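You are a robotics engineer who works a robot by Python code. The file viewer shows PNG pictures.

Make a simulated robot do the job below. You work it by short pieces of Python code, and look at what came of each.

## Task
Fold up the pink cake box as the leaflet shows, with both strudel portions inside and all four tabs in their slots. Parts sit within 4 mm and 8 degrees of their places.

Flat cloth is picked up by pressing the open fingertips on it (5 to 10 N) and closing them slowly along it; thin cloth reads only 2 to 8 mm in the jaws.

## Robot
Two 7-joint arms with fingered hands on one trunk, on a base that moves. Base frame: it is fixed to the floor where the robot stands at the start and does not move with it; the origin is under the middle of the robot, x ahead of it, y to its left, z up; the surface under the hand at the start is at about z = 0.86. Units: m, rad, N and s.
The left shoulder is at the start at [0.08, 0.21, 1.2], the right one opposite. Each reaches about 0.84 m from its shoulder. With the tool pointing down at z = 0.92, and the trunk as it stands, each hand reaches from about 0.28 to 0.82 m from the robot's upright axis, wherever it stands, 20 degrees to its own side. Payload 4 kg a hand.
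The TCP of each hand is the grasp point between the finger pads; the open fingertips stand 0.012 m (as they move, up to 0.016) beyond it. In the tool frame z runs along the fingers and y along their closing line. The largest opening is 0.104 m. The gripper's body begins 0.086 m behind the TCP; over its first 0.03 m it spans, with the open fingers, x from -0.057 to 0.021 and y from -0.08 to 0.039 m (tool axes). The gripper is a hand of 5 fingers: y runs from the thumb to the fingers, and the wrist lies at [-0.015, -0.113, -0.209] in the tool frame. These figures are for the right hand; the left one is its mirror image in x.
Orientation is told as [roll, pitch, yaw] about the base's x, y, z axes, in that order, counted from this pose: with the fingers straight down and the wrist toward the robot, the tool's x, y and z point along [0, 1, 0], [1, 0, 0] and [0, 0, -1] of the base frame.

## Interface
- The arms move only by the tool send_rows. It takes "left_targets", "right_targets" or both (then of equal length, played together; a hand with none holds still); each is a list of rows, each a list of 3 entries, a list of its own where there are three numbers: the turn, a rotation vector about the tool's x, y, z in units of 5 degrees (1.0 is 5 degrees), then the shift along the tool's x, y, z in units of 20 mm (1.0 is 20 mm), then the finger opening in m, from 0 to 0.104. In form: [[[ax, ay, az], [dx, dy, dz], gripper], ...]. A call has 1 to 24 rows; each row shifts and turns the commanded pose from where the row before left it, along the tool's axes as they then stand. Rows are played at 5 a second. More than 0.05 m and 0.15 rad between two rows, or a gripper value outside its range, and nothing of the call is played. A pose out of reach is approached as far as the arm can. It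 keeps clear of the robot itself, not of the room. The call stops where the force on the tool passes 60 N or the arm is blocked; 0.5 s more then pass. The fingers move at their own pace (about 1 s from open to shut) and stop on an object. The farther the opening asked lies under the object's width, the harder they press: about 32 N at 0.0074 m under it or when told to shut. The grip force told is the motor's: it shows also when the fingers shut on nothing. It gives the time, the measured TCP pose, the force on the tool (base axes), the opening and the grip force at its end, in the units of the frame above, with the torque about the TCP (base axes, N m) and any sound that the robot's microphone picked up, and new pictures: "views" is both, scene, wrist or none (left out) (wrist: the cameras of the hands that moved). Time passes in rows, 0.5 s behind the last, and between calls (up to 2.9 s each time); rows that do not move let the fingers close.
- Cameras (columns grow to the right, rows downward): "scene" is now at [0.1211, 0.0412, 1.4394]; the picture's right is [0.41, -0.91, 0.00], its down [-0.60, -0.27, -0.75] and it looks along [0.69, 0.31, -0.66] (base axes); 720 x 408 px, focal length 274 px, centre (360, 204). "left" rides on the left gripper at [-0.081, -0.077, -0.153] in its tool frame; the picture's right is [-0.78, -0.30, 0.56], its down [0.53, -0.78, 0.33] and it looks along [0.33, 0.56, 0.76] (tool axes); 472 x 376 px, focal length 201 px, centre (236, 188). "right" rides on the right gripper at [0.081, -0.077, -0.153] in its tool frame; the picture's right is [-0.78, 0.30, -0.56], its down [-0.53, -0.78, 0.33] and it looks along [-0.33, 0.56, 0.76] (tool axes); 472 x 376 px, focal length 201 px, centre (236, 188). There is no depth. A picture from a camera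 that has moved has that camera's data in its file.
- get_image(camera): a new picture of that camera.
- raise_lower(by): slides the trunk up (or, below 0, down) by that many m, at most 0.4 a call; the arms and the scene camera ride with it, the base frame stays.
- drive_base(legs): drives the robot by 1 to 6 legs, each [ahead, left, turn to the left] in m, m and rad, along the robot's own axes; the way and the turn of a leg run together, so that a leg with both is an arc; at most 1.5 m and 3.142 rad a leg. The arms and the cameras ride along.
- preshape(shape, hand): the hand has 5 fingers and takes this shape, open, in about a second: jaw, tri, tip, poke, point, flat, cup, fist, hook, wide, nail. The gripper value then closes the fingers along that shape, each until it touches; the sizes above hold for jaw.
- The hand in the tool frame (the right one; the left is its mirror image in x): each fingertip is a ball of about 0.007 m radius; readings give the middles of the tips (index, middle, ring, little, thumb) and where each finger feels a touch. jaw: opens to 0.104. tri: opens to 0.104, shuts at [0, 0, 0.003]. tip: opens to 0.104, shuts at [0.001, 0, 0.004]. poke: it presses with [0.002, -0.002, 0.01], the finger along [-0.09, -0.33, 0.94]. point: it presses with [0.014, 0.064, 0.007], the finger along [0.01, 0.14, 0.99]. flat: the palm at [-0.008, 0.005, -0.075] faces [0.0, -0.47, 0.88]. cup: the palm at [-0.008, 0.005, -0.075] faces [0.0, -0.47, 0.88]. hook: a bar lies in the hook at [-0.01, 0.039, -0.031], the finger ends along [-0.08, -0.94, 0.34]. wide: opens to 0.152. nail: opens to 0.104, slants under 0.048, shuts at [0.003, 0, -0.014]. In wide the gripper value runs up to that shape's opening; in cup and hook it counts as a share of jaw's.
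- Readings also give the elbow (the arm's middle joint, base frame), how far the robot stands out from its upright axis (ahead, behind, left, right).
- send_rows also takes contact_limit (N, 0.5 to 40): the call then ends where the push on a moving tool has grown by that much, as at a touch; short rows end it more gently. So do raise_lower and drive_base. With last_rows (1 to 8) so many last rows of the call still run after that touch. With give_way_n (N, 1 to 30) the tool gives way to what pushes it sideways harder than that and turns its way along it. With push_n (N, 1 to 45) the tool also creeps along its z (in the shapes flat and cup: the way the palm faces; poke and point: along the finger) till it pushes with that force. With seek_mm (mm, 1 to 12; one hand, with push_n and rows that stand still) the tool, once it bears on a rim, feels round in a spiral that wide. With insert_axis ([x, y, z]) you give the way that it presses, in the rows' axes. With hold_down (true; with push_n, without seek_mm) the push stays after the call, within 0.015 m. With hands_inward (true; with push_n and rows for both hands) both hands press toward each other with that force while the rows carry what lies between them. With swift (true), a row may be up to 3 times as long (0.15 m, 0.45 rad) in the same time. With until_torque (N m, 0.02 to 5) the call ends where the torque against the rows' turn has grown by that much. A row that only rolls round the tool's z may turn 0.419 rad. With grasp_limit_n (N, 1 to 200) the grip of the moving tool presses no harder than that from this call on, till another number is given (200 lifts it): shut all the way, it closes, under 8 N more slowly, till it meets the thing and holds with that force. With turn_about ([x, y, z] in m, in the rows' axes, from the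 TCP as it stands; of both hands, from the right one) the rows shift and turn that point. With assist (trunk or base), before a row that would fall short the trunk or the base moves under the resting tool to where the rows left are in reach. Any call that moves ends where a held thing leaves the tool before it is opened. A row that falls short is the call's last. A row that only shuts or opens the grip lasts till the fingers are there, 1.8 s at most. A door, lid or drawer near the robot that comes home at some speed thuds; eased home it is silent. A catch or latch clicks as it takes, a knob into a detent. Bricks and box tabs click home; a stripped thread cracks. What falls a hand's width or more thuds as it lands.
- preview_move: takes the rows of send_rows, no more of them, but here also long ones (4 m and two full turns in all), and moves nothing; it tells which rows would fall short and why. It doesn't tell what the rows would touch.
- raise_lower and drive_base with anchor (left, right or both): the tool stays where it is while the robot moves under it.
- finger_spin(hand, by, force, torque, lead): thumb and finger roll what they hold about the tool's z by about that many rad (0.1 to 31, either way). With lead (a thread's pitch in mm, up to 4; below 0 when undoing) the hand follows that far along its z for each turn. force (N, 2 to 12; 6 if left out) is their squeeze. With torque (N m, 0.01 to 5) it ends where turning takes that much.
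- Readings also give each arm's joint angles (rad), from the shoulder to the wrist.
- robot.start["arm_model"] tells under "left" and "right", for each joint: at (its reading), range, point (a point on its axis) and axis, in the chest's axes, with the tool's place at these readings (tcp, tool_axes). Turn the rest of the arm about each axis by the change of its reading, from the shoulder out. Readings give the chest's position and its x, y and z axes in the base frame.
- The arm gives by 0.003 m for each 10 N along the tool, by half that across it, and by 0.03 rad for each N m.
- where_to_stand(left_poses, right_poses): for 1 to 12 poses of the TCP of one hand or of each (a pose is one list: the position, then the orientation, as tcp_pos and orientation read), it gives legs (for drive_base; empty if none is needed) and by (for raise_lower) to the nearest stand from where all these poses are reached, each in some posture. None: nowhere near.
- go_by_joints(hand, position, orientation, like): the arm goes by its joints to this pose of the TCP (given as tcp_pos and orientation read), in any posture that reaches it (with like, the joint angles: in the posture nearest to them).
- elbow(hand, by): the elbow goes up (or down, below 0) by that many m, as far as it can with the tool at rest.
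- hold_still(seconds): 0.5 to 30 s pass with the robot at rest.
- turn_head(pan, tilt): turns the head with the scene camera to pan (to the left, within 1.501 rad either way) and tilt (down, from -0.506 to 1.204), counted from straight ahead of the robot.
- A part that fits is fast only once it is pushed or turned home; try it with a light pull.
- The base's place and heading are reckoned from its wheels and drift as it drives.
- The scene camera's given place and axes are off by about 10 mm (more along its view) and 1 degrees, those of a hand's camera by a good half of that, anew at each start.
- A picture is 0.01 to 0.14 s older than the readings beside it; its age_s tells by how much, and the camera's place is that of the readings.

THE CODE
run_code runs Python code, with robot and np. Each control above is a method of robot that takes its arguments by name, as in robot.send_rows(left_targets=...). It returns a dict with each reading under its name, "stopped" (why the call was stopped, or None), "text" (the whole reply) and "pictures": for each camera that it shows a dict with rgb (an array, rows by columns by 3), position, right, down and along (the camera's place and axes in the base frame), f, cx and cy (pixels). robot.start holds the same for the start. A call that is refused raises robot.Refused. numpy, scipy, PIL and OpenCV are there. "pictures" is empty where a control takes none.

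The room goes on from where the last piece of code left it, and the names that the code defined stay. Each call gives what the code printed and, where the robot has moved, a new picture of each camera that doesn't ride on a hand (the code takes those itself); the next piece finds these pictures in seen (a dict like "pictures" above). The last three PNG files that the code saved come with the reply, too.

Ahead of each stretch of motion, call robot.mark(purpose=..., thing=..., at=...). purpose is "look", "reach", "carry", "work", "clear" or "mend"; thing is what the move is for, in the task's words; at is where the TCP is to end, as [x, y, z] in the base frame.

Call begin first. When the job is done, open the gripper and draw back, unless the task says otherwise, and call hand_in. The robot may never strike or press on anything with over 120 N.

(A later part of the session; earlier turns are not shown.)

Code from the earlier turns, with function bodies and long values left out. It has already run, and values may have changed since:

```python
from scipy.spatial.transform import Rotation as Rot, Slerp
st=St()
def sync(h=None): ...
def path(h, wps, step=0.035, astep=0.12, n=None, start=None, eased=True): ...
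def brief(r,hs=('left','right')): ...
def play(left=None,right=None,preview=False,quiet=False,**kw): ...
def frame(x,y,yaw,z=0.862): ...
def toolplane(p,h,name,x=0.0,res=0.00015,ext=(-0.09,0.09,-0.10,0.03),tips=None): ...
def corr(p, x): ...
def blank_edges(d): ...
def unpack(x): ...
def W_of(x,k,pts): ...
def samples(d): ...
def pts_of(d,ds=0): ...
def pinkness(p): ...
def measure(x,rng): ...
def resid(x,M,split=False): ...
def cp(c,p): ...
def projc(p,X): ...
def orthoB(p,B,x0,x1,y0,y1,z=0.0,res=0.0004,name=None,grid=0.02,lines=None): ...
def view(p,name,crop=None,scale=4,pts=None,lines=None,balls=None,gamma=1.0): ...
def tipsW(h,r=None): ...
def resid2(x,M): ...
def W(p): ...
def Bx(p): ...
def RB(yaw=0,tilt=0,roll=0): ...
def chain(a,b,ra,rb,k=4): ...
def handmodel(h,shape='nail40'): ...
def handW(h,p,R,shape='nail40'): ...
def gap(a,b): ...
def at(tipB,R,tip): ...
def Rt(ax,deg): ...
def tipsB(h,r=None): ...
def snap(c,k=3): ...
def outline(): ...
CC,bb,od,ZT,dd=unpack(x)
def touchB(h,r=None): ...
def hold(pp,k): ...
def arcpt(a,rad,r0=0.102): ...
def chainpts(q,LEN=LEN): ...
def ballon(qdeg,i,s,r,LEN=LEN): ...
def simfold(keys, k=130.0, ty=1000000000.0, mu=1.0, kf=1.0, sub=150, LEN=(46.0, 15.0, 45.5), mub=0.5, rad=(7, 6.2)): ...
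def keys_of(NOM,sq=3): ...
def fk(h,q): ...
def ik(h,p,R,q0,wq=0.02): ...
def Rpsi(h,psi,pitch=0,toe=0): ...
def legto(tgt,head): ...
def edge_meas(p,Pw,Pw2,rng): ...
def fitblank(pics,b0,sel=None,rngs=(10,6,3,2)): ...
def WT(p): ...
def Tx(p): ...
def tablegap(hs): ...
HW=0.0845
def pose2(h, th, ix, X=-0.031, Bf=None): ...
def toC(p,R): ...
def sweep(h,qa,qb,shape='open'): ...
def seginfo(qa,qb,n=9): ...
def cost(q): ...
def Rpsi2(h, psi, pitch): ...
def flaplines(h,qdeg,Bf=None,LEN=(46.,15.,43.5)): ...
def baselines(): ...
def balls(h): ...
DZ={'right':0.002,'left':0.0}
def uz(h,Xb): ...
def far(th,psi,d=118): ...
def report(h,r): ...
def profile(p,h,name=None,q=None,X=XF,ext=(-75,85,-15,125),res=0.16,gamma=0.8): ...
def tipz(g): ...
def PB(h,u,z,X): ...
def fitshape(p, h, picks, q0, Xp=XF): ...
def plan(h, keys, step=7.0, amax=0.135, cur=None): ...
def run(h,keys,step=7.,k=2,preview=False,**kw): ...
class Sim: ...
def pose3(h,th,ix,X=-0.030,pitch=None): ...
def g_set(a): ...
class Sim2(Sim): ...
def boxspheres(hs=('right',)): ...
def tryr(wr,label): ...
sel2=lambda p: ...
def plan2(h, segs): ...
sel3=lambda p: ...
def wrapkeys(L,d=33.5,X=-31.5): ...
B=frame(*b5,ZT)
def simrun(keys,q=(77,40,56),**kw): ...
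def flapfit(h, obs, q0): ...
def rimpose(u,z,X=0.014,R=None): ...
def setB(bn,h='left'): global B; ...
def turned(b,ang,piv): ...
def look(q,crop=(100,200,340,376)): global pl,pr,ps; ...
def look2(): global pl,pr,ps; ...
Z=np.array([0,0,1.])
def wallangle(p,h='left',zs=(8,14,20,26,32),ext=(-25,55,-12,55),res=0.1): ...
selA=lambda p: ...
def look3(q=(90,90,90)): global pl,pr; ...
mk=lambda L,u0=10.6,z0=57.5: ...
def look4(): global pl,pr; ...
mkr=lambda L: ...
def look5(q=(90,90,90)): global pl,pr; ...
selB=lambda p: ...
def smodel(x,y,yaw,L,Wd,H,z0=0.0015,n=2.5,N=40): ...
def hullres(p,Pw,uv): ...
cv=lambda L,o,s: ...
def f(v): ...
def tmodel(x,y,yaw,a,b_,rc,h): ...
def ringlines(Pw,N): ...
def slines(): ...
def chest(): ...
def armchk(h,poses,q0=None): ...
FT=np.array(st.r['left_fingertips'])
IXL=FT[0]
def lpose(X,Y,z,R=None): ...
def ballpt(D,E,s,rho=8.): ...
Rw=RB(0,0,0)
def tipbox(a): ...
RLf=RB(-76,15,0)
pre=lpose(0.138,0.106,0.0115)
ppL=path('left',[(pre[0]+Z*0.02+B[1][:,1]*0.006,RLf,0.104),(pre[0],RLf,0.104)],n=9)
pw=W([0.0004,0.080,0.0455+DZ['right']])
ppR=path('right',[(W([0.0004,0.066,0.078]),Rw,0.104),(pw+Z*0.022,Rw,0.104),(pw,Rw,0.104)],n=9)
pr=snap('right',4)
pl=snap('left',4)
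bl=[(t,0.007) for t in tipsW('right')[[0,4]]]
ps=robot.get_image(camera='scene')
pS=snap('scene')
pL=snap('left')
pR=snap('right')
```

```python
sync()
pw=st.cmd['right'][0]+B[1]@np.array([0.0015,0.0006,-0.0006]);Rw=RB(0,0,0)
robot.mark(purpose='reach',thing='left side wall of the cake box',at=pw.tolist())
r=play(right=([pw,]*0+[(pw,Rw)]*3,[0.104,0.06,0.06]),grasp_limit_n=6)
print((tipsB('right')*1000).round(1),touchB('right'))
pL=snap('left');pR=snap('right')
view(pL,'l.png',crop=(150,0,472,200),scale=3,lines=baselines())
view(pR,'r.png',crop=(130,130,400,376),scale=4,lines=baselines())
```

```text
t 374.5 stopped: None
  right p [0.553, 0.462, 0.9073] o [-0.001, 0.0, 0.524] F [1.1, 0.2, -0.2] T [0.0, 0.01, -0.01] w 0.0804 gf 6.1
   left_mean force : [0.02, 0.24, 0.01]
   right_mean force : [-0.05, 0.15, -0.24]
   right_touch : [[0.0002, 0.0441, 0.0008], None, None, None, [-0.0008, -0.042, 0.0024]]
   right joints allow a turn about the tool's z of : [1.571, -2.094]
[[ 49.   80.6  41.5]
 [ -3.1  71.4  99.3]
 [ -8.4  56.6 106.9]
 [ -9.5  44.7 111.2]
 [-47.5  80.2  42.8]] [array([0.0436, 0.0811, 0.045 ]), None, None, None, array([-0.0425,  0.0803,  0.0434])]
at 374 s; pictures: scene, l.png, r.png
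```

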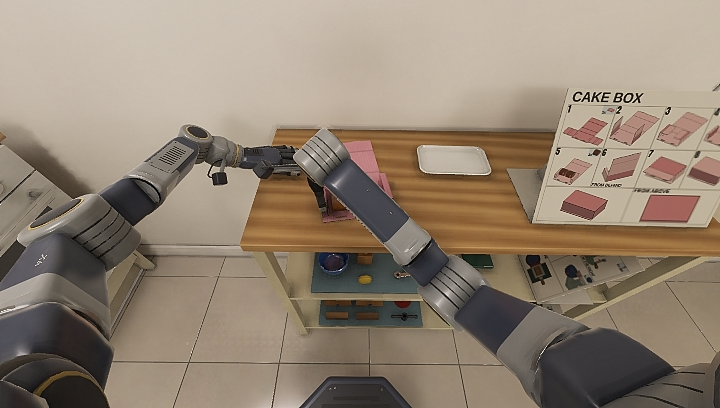

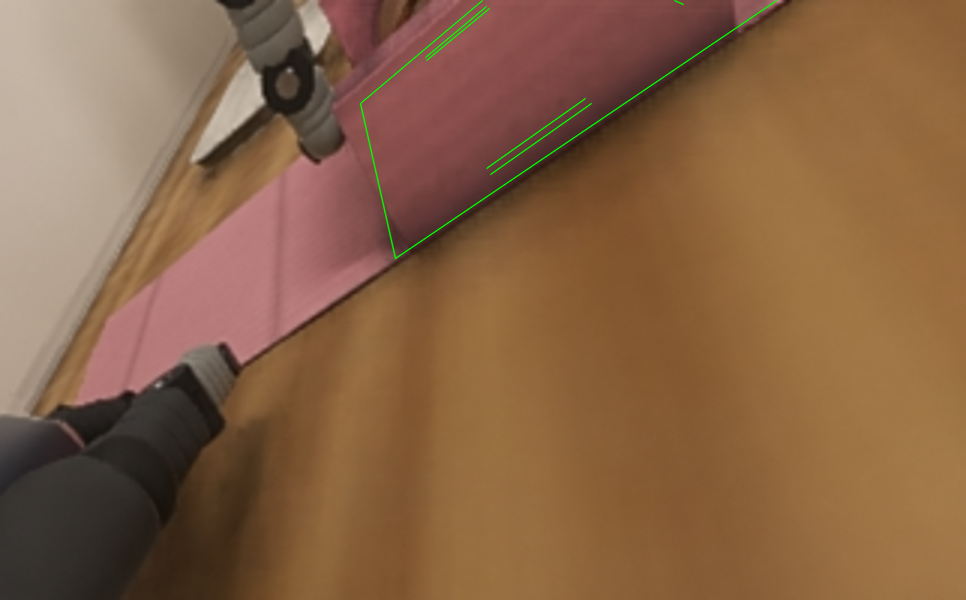

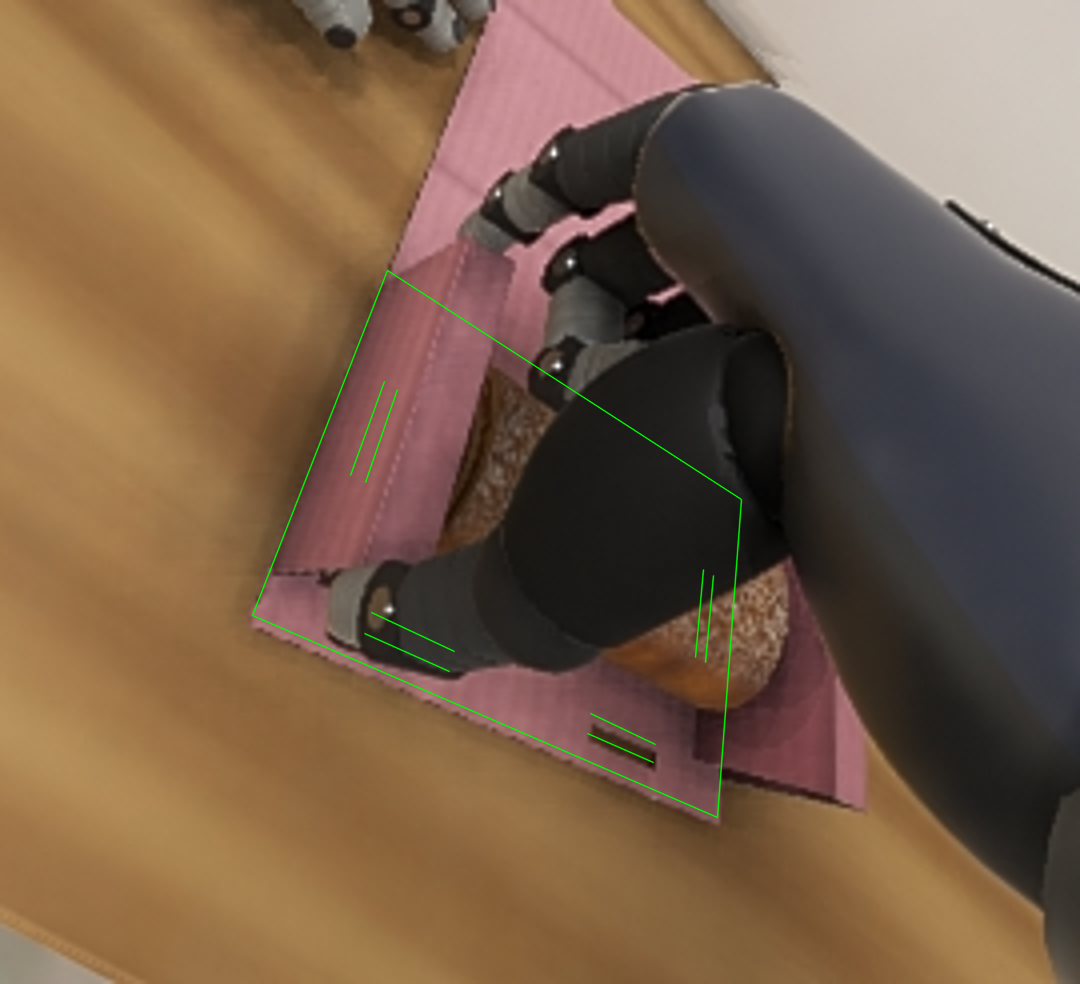

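```python
robot.mark(purpose='work',thing='cake box (tip it so a finger gets under the lid)',at=tipbox(13)[0].tolist())
ps=[tipbox(a) for a in (1,3,5.5,8,10.5,12.2,13)]
r=play(right=(ps,[0.06]*len(ps)))
print((tipsB('right')*1000).round(1),touchB('right'))
pL=snap('left');pR=snap('right')
def tipped(pts,a):
    Rx=Rot.from_rotvec(B[1][:,0]*np.radians(a)).as_matrix();c=W([0,-HW,-0.0015]);return [c+Rx@(W(p)-c) for p in pts]
e=tipped([[-0.0545,HW,0],[0.2347,HW,0],[0.2347,-HW,0],[0.096,HW,0],[0.096,-HW,0],[0.19,HW,0],[0.19,-HW,0]],13)
ln=[(e[0],e[1]),(e[1],e[2]),(e[3],e[4]),(e[5],e[6])]
view(pL,'l.png',crop=(130,0,472,200),scale=3,lines=ln)
view(pR,'r.png',crop=(130,80,400,376),scale=3.5,lines=ln)
```

```text
t 376.3 stopped: None
  right p [0.5615, 0.449, 0.9422] o [0.227, -0.001, 0.525] F [0.0, -0.3, -0.6] T [0.02, 0.07, -0.05] w 0.0794 gf 5.9
   right_touch : [[0.0009, 0.0443, 0.001], None, None, None, [0.0005, -0.0407, 0.0013]]
   right joints allow a turn about the tool's z of : [1.92, -2.269]
[[ 49.6  68.2  76.7]
 [ -1.8  43.4 136.2]
 [ -3.8  26.9 139. ]
 [ -4.4  13.8 142. ]
 [-46.6  65.3  77.5]] [array([0.0447, 0.0666, 0.08  ]), None, None, None, array([-0.0403,  0.0664,  0.0795])]
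at 376 s; pictures: scene, l.png, r.png
```

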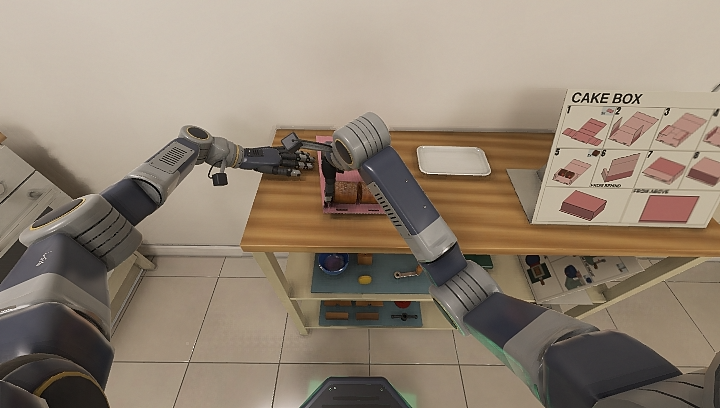

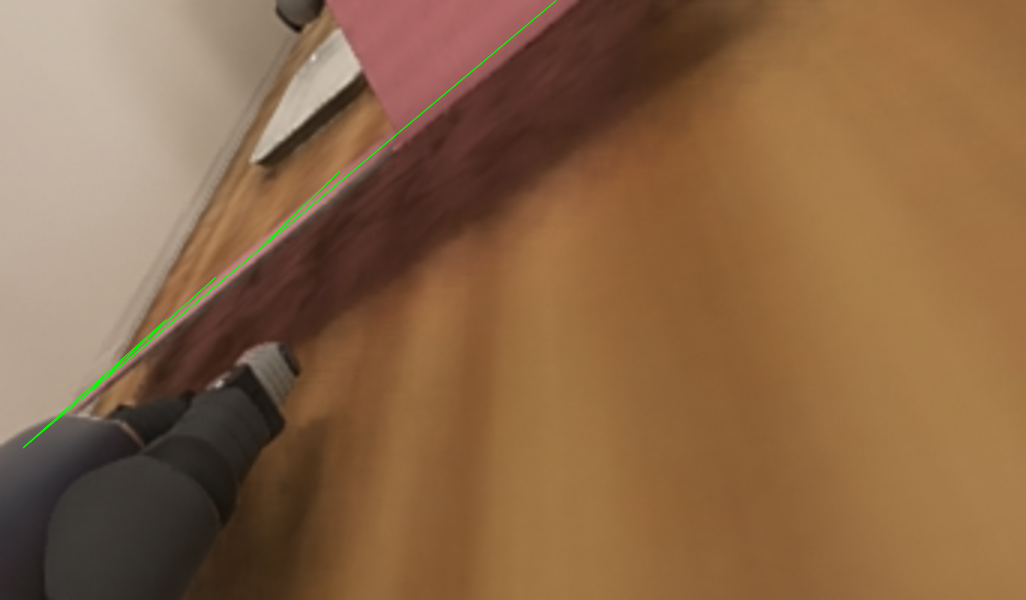

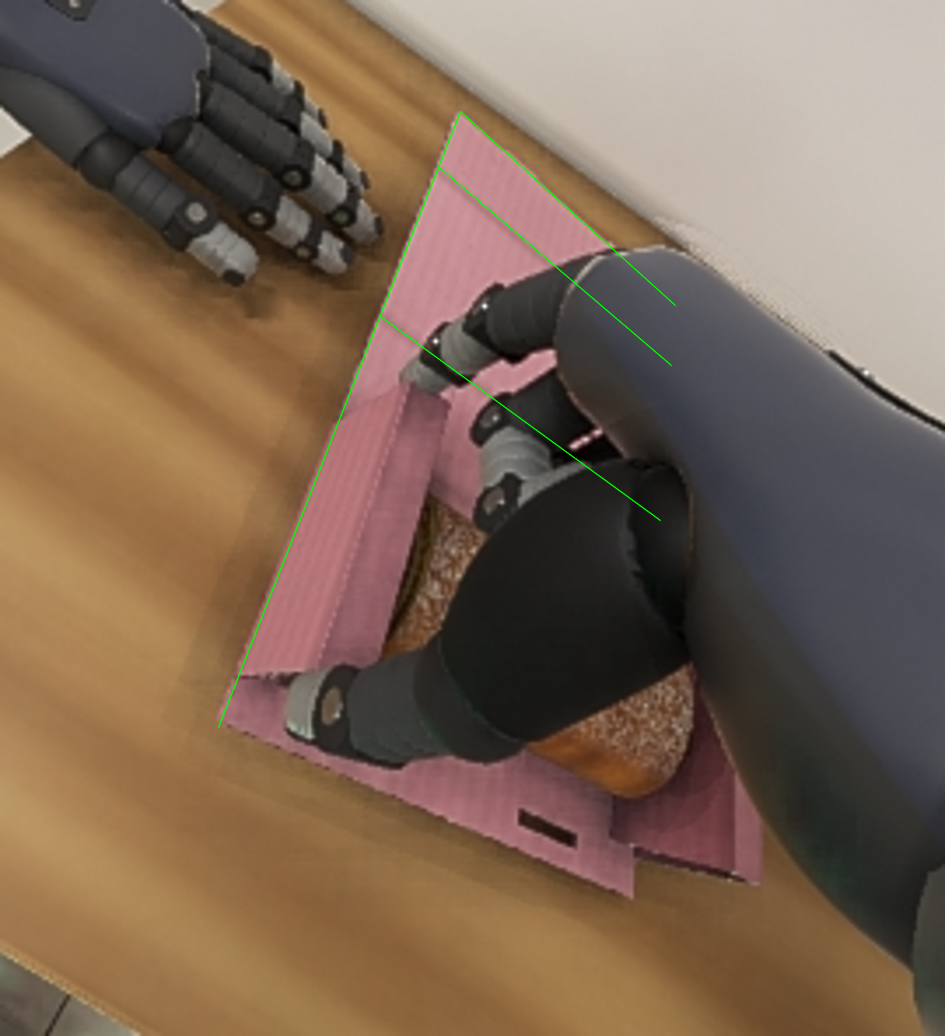

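```python
p,R=lpose(0.138,0.066,0.0105)
pp=path('left',[(p,R,None)],step=0.012)
play(left=pp,preview=True)
robot.mark(purpose='reach',thing='lid of the cake box (fingers under it)',at=p.tolist())
r=play(left=pp)
print((tipsB('left')*1000).round(1),touchB('left'))
pL=snap('left');pR=snap('right')
view(pL,'l.png',crop=(130,0,472,200),scale=3,lines=ln)
view(pR,'r.png',crop=(130,80,400,376),scale=3.5,lines=ln)
```

```text
every row is in reach
left fingertips at the last pose, as now bent (base frame): [[0.683, 0.518, 0.873], [0.708, 0.524, 0.874], [0.716, 0.547, 0.877], [0.715, 0.58, 0.883], [0.632, 0.527, 0.889]]
t 377.8 stopped: None
  left p [0.6321, 0.5873, 0.8297] o [0.003, -0.262, -0.797] F [-0.3, 0.8, -0.5] T [0.0, 0.02, 0.0] w 0.0002 gf 0.1
   left_touch : [None, [0.0099, 0.0915, -0.0457], None, None, None]
   right_touch : [[-0.0001, 0.0438, 0.0017], None, None, None, [0.0008, -0.0411, 0.0012]]
   left joints allow a turn about the tool's z of : [0.175, -0.698]
[[141.5  64.4  12.3]
 [165.3  57.6  12.9]
 [184.5  72.6  15.4]
 [199.6 100.6  23.1]
 [102.   98.6  28.2]] [None, array([0.1591, 0.0778, 0.0361]), None, None, None]
at 378 s; pictures: scene, l.png, r.png
```

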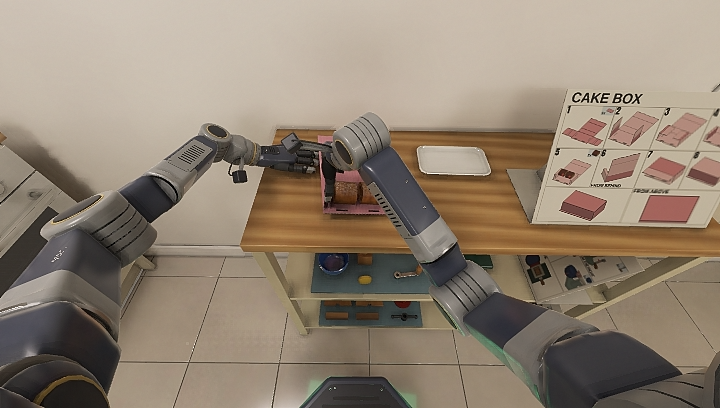

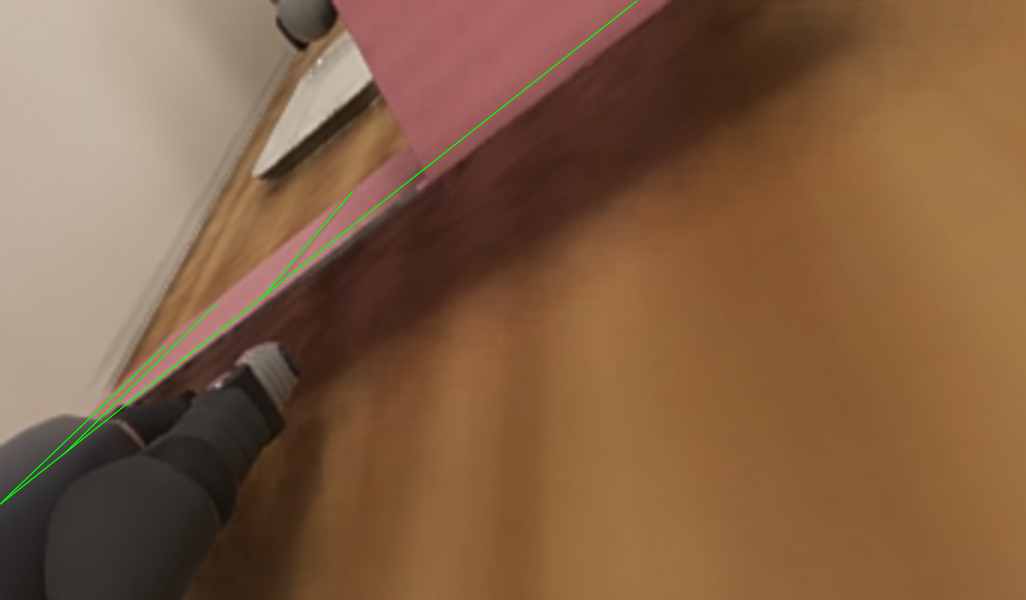

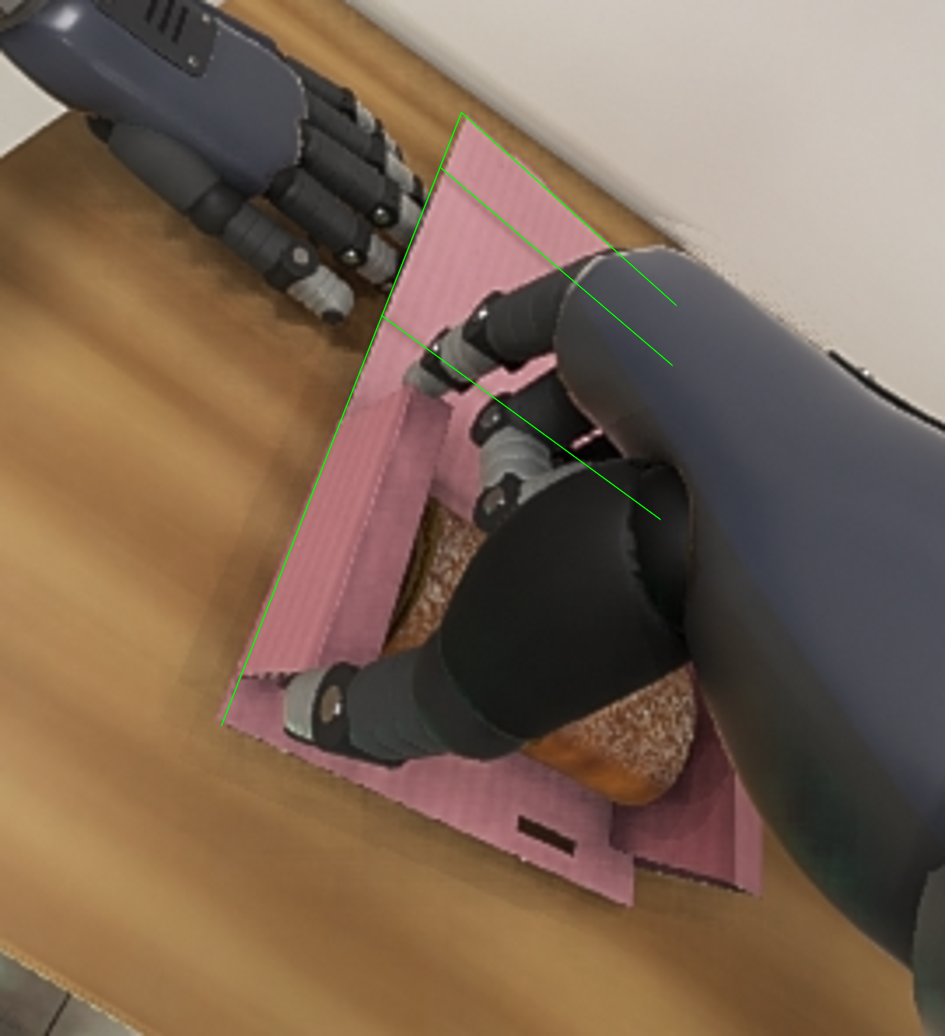

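```python
robot.mark(purpose='work',thing='cake box (set level, back wall starts to rise)',at=tipbox(0)[0].tolist())
ps=[tipbox(a) for a in (12,10,7.5,5,2.5,0.8,0)]
ps[-1]=(ps[-1][0]+np.array([0,0,-0.0008]),ps[-1][1])
r=play(right=hold((ps,[0.06]*len(ps)),3))
brief(r,('left',))
print((tipsB('right')*1000).round(1),touchB('right'))
print((tipsB('left')*1000).round(1),touchB('left'))
def lidpts(D,E,F):
    a=np.radians(D);b=a+np.radians(E);c=b+np.radians(F)
    p0=np.array([0.047,-0.0005]);p1=p0+0.049*np.array([np.cos(a),np.sin(a)]);p2=p1+0.094*np.array([np.cos(b),np.sin(b)]);p3=p2+0.0447*np.array([np.cos(c),np.sin(c)])
    return [p0,p1,p2,p3]
def lidlines(D,E,F):
    P=lidpts(D,E,F);L=[]
    for q in P[1:]: L.append((W([q[0],HW,q[1]]),W([q[0],-HW,q[1]])))
    for s in (1,-1):
        for a,b_ in zip(P,P[1:]): L.append((W([a[0],s*HW,a[1]]),W([b_[0],s*HW,b_[1]])))
    return L
pL=snap('left');pR=snap('right')
ln=lidlines(17,3,0)+baselines()
view(pL,'l.png',crop=(130,0,472,200),scale=3,lines=ln)
view(pR,'r.png',crop=(130,60,400,376),scale=3.5,lines=ln)
```

```text
t 379.9 stopped: None
  right p [0.554, 0.4633, 0.9071] o [0.007, 0.001, 0.526] F [0.7, -1.1, 2.7] T [0.02, -0.04, -0.21] w 0.0813 gf 5.7
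   left_mean force : [-0.38, 0.9, -1.9]
   left_touch : [None, [0.0074, 0.0906, -0.0449], None, None, None]
   right_mean force : [0.7, -1.07, 3.28]
   right_touch : [[0.0012, 0.0455, -0.0009], None, None, None, [-0.0001, -0.041, -0.0005]]
   right joints allow a turn about the tool's z of : [1.571, -2.094]
t 379.9 stopped: None
  left p [0.6324, 0.5875, 0.8297] o [0.003, -0.262, -0.797] F [0.2, 0.8, -1.7] T [0.02, 0.05, 0.01] w 0.0002 gf 0.0
   left_mean force : [-0.38, 0.9, -1.9]
   left_touch : [None, [0.0074, 0.0906, -0.0449], None, None, None]
   right_mean force : [0.7, -1.07, 3.28]
   right_touch : [[0.0012, 0.0455, -0.0009], None, None, None, [-0.0001, -0.041, -0.0005]]
   right joints allow a turn about the tool's z of : [1.571, -2.094]
[[ 50.6  82.1  42.4]
 [ -1.   72.1 104.6]
 [ -2.9  56.7 110.9]
 [ -3.5  44.6 116.7]
 [-44.7  82.4  42.3]] [array([0.0466, 0.0828, 0.0465]), None, None, None, array([-0.0399,  0.0816,  0.0461])]
[[141.1  64.3  11.9]
 [165.7  57.6  12.9]
 [184.9  72.6  15.4]
 [199.9 100.7  23.1]
 [102.3  98.6  28.2]] [None, array([0.1569, 0.0778, 0.0351]), None, None, None]
at 380 s; pictures: scene, l.png, r.png
```

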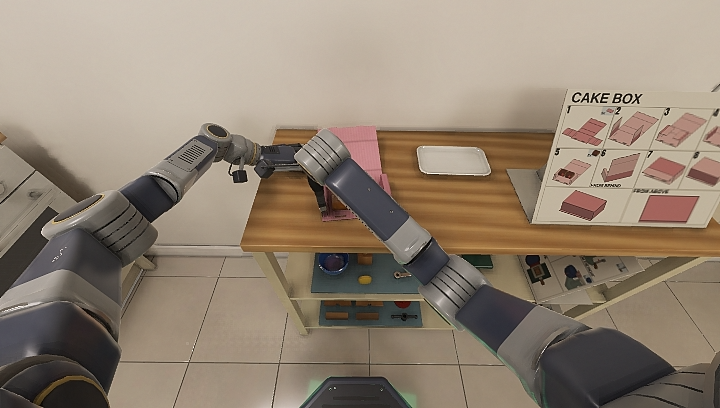

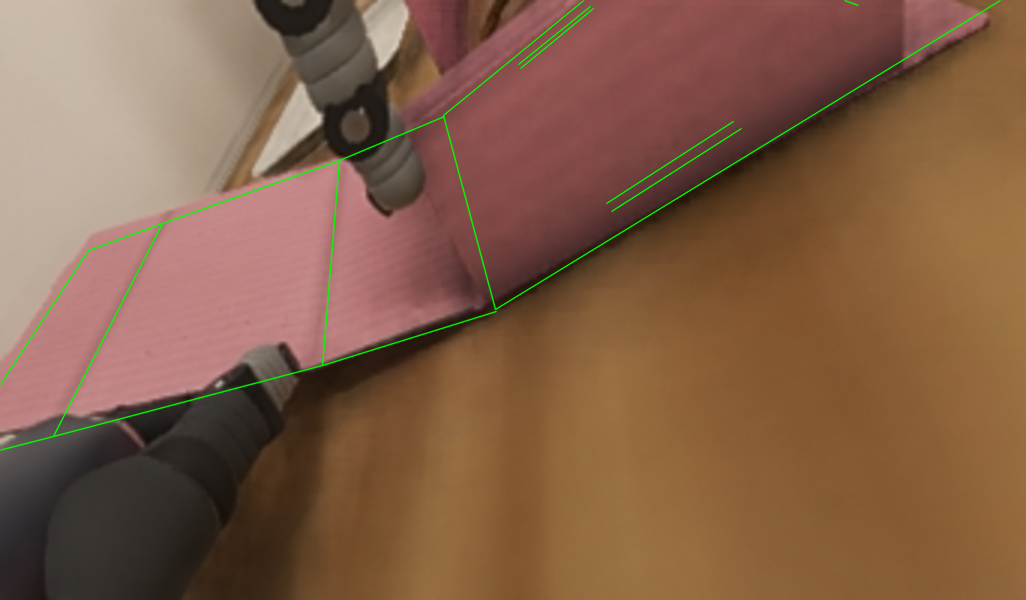

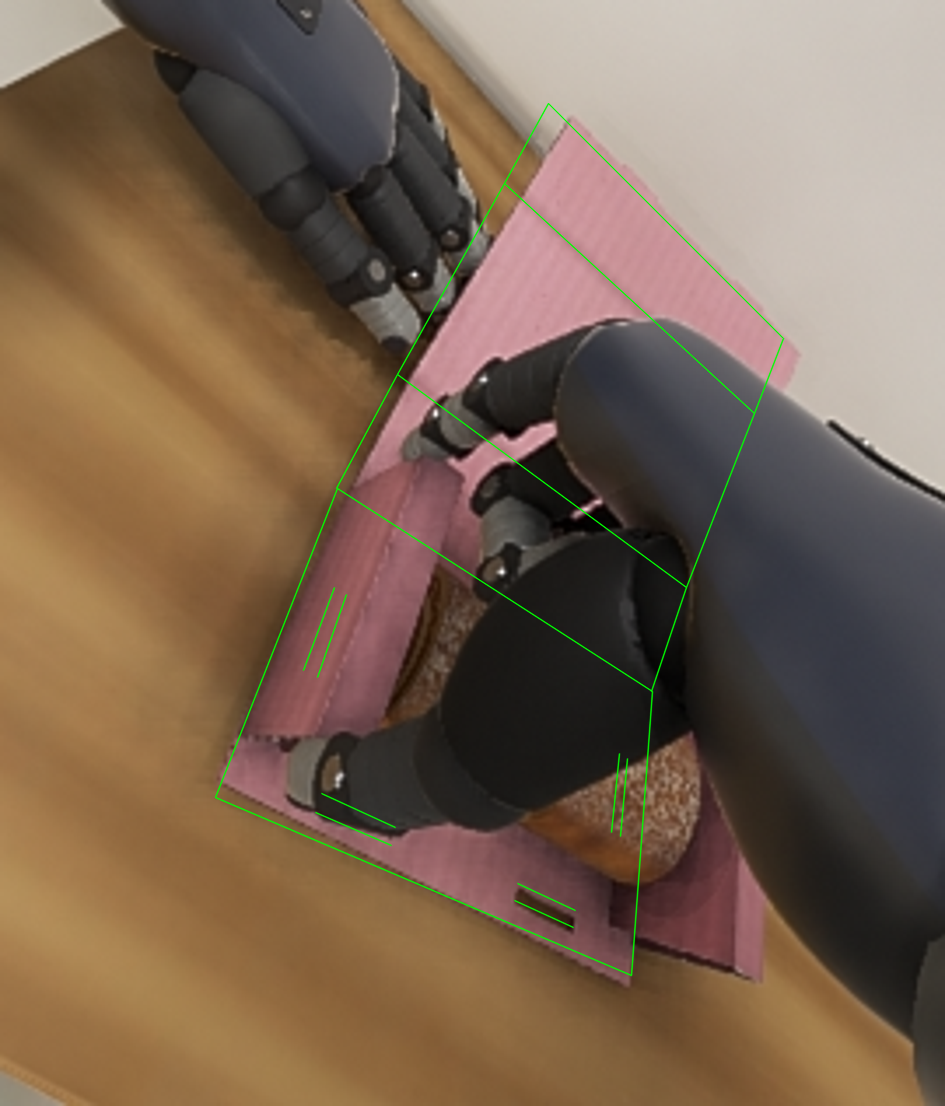

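```python
print(robot.start['arm_model']['left'] if False else [ (j['range']) for j in robot.start['arm_model']['left']['joints']] if 'joints' in robot.start['arm_model']['left'] else robot.start['arm_model']['left'].keys())
IXL=np.array(st.r['left_fingertips'][0])
sync('left')
def larc(D,E,s,yaw,tilt,Y=0.063,roll=0):
    ph=np.radians(D+E);rho=9+10*max(np.cos(ph),0)
    X,z=ballpt(D,E,s,rho);return lpose(X,Y,z,RB(yaw,tilt,roll))
print(ballpt(17,4,43.5,9+10*np.cos(np.radians(21))))
for tl in (15,25):
    keys=[(25,6,44,-77,15+(tl-15)*.2),(37,8,45,-80,15+(tl-15)*.6),(50,10,46,-84,tl),(70,14,48,-90,tl),(90,20,50,-90,tl),(91,45,53,-90,20),(91,65,56,-90,15),(91,89,58,-90,15)]
    ps=[larc(*k) for k in keys]
    play(left=(ps,[0.104]*len(ps)),preview=True)
    armchk('left',ps)
```

```text
dict_keys(['at', 'range', 'point', 'axis', 'slides', 'tcp', 'tool_axes'])
[0.141  0.0118]
every row is in reach
left fingertips at the last pose, as now bent (base frame): [[0.551, 0.44, 0.918], [0.577, 0.44, 0.919], [0.591, 0.46, 0.922], [0.598, 0.492, 0.928], [0.505, 0.461, 0.934]]
[ 0.46  1.21 -1.4   0.45  2.21 -1.12 -1.54] 0.0 leaf 0.697 elbow [-0.12  0.35  0.23] wrist [0.19 0.29 0.11]
[ 0.47  1.24 -1.4   0.47  2.21 -1.17 -1.54] 0.0 leaf 0.696 elbow [-0.12  0.36  0.24] wrist [0.19 0.29 0.13]
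[ 0.49  1.28 -1.41  0.51  2.21 -1.24 -1.54] 0.0 leaf 0.693 elbow [-0.12  0.36  0.25] wrist [0.19 0.29 0.16]
[ 0.55  1.3  -1.42  0.64  2.21 -1.3  -1.52] 0.0 leaf 0.686 elbow [-0.13  0.38  0.25] wrist [0.18 0.28 0.18]
[ 0.72  1.28 -1.47  0.94  2.17 -1.21 -1.4 ] 0.0 leaf 0.678 elbow [-0.16  0.41  0.25] wrist [0.14 0.28 0.18]
[ 0.8   1.19 -1.47  1.04  2.18 -1.18 -1.44] 0.0 leaf 0.683 elbow [-0.18  0.42  0.22] wrist [0.11 0.28 0.16]
[ 0.84  1.22 -1.53  1.15  2.12 -1.13 -1.35] 0.0 leaf 0.674 elbow [-0.19  0.43  0.23] wrist [0.1  0.27 0.16]
[ 0.86  1.18 -1.55  1.17  2.1  -1.1  -1.37] 0.0 leaf 0.674 elbow [-0.2   0.43  0.22] wrist [0.09 0.27 0.14]
every row is in reach
left fingertips at the last pose, as now bent (base frame): [[0.551, 0.44, 0.918], [0.577, 0.44, 0.919], [0.591, 0.46, 0.922], [0.597, 0.492, 0.928], [0.504, 0.461, 0.933]]
[ 0.46  1.19 -1.38  0.42  2.23 -1.12 -1.59] 0.0 leaf 0.7 elbow [-0.12  0.35  0.22] wrist [0.19 0.29 0.11]
[ 0.45  1.2  -1.33  0.39  2.27 -1.2  -1.65] 0.0 leaf 0.705 elbow [-0.12  0.35  0.22] wrist [0.19 0.29 0.11]
[ 0.45  1.2  -1.3   0.37  2.31 -1.3  -1.72] 0.0 leaf 0.708 elbow [-0.12  0.35  0.22] wrist [0.19 0.3  0.12]
[ 0.53  1.21 -1.33  0.52  2.29 -1.35 -1.68] 0.0 leaf 0.701 elbow [-0.13  0.37  0.23] wrist [0.17 0.29 0.14]
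[ 0.71  1.16 -1.39  0.86  2.24 -1.25 -1.55] 0.0 leaf 0.693 elbow [-0.17  0.4   0.21] wrist [0.13 0.29 0.15]
[ 0.8   1.19 -1.46  1.04  2.17 -1.18 -1.44] 0.0 leaf 0.683 elbow [-0.19  0.42  0.22] wrist [0.11 0.28 0.16]
[ 0.84  1.22 -1.52  1.15  2.11 -1.14 -1.34] 0.0 leaf 0.674 elbow [-0.19  0.43  0.23] wrist [0.1  0.27 0.16]
[ 0.86  1.17 -1.55  1.17  2.09 -1.11 -1.37] 0.0 leaf 0.674 elbow [-0.2   0.43  0.22] wrist [0.09 0.27 0.14]
at 380 s; pictures: scene
```

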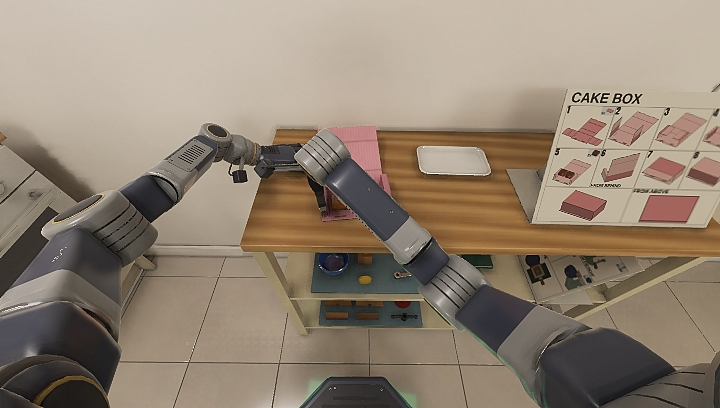

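```python
keys=[(22,5,44,-77,16),(29,7,44.5,-79,18),(36,8,45,-81,20)]
ps=[larc(*k) for k in keys]
robot.mark(purpose='work',thing='back wall of the cake box (fold up)',at=ps[-1][0].tolist())
r=play(left=hold(path('left',[(p,R,None) for p,R in ps],step=0.008),2))
brief(r,('right',))
print((tipsB('right')*1000).round(1),touchB('right'))
print((tipsB('left')*1000).round(1),touchB('left'))
pL=snap('left');pR=snap('right')
ln=lidlines(36,8,0)+baselines()
view(pL,'l.png',crop=(100,0,472,220),scale=3,lines=ln)
view(pR,'r.png',crop=(130,40,420,376),scale=3.2,lines=ln)
```

```text
t 381.9 stopped: stopped in row 7 (right hand): the held thing left the tool; the commanded pose is now the measured one
  left p [0.6306, 0.5812, 0.8562] o [0.001, -0.348, -0.889] F [0.4, -0.3, -0.3] T [0.01, -0.01, 0.01] w 0.0002 gf 0.1
   left_mean force : [0.24, -0.02, -1.01]
   right_mean force : [-0.8, -0.44, 2.23]
   left joints allow a turn about the tool's z of : [0.175, -0.873]
   stopped in row 7 (right hand) : the held thing left the tool; the commanded pose is now the measured one
t 381.9 stopped: stopped in row 7 (right hand): the held thing left the tool; the commanded pose is now the measured one
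  right p [0.5532, 0.4642, 0.905] o [0.005, 0.003, 0.528] F [0.2, -0.9, -0.8] T [0.03, 0.0, 0.02] w 0.0514 gf 6.0
   left_mean force : [0.24, -0.02, -1.01]
   right_mean force : [-0.8, -0.44, 2.23]
   left joints allow a turn about the tool's z of : [0.175, -0.873]
   stopped in row 7 (right hand) : the held thing left the tool; the commanded pose is now the measured one
[[ 34.4  84.2  39.7]
 [ -1.1  73.4 102.6]
 [ -2.9  58.  108.9]
 [ -3.5  45.9 114.7]
 [-30.4  84.4  41.3]] None
[[127.3  60.2  53. ]
 [151.5  53.7  50. ]
 [172.2  67.8  49.2]
 [189.7  94.9  54.8]
 [ 92.3 102.2  58.2]] None
at 382 s; pictures: scene, l.png, r.png
```

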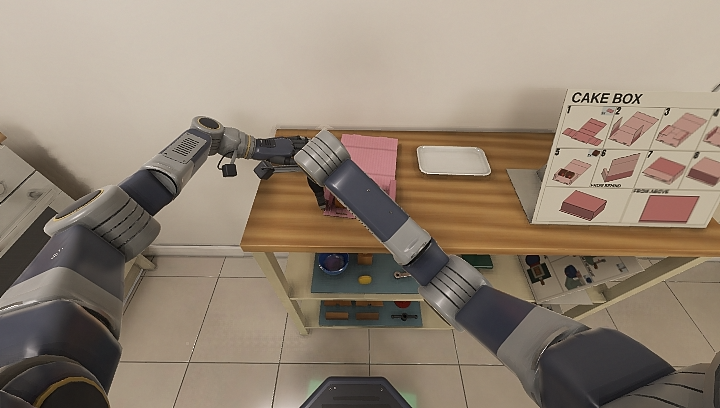

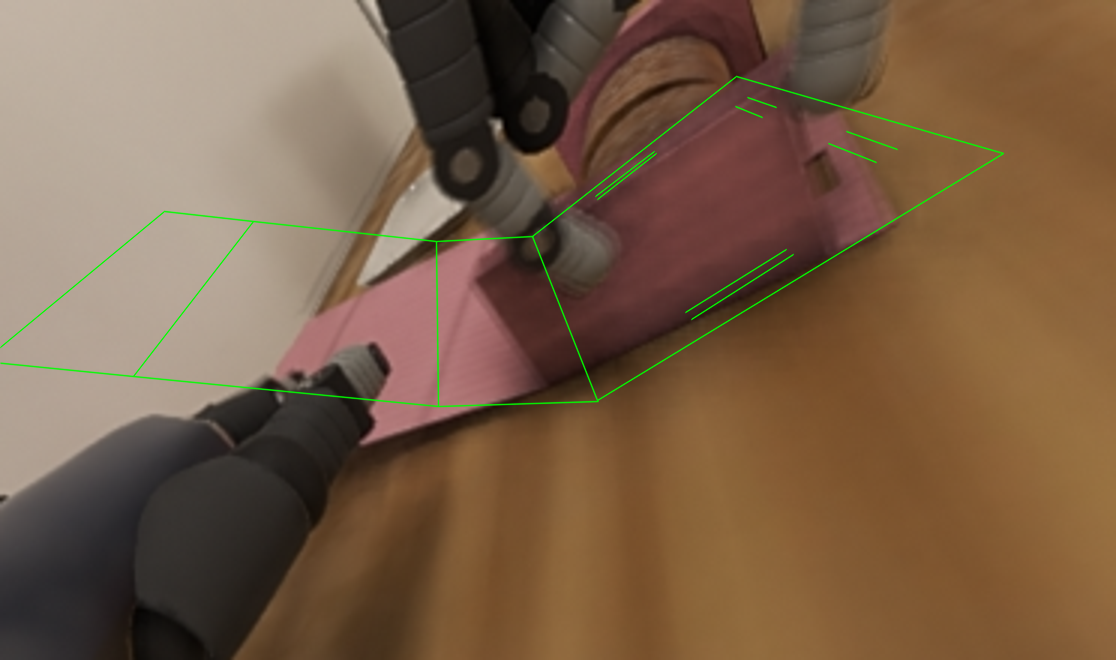

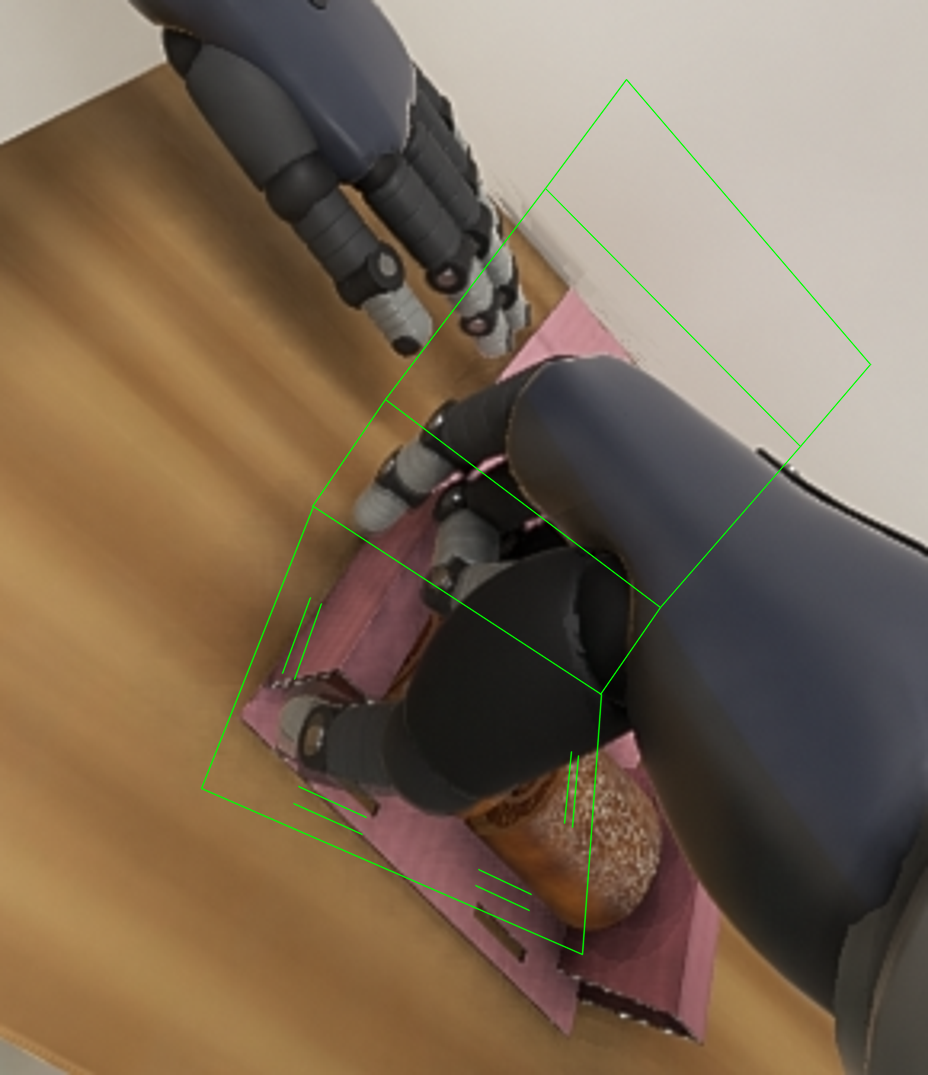

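```python
pS=snap('scene',4);pL=snap('left',4);pR=snap('right',4)
view(pS,'s.png',crop=(290,115,430,245),scale=7)
view(pL,'l.png',crop=(150,0,430,190),scale=4,gamma=0.8)
view(pR,'r.png',crop=(160,100,400,376),scale=4,gamma=0.8)
print(dd)
```

```text
[ 0.0842 -0.0545  0.047  -0.0425  0.0433  0.002   0.1043  0.2347]
at 382 s; pictures: s.png, l.png, r.png
```

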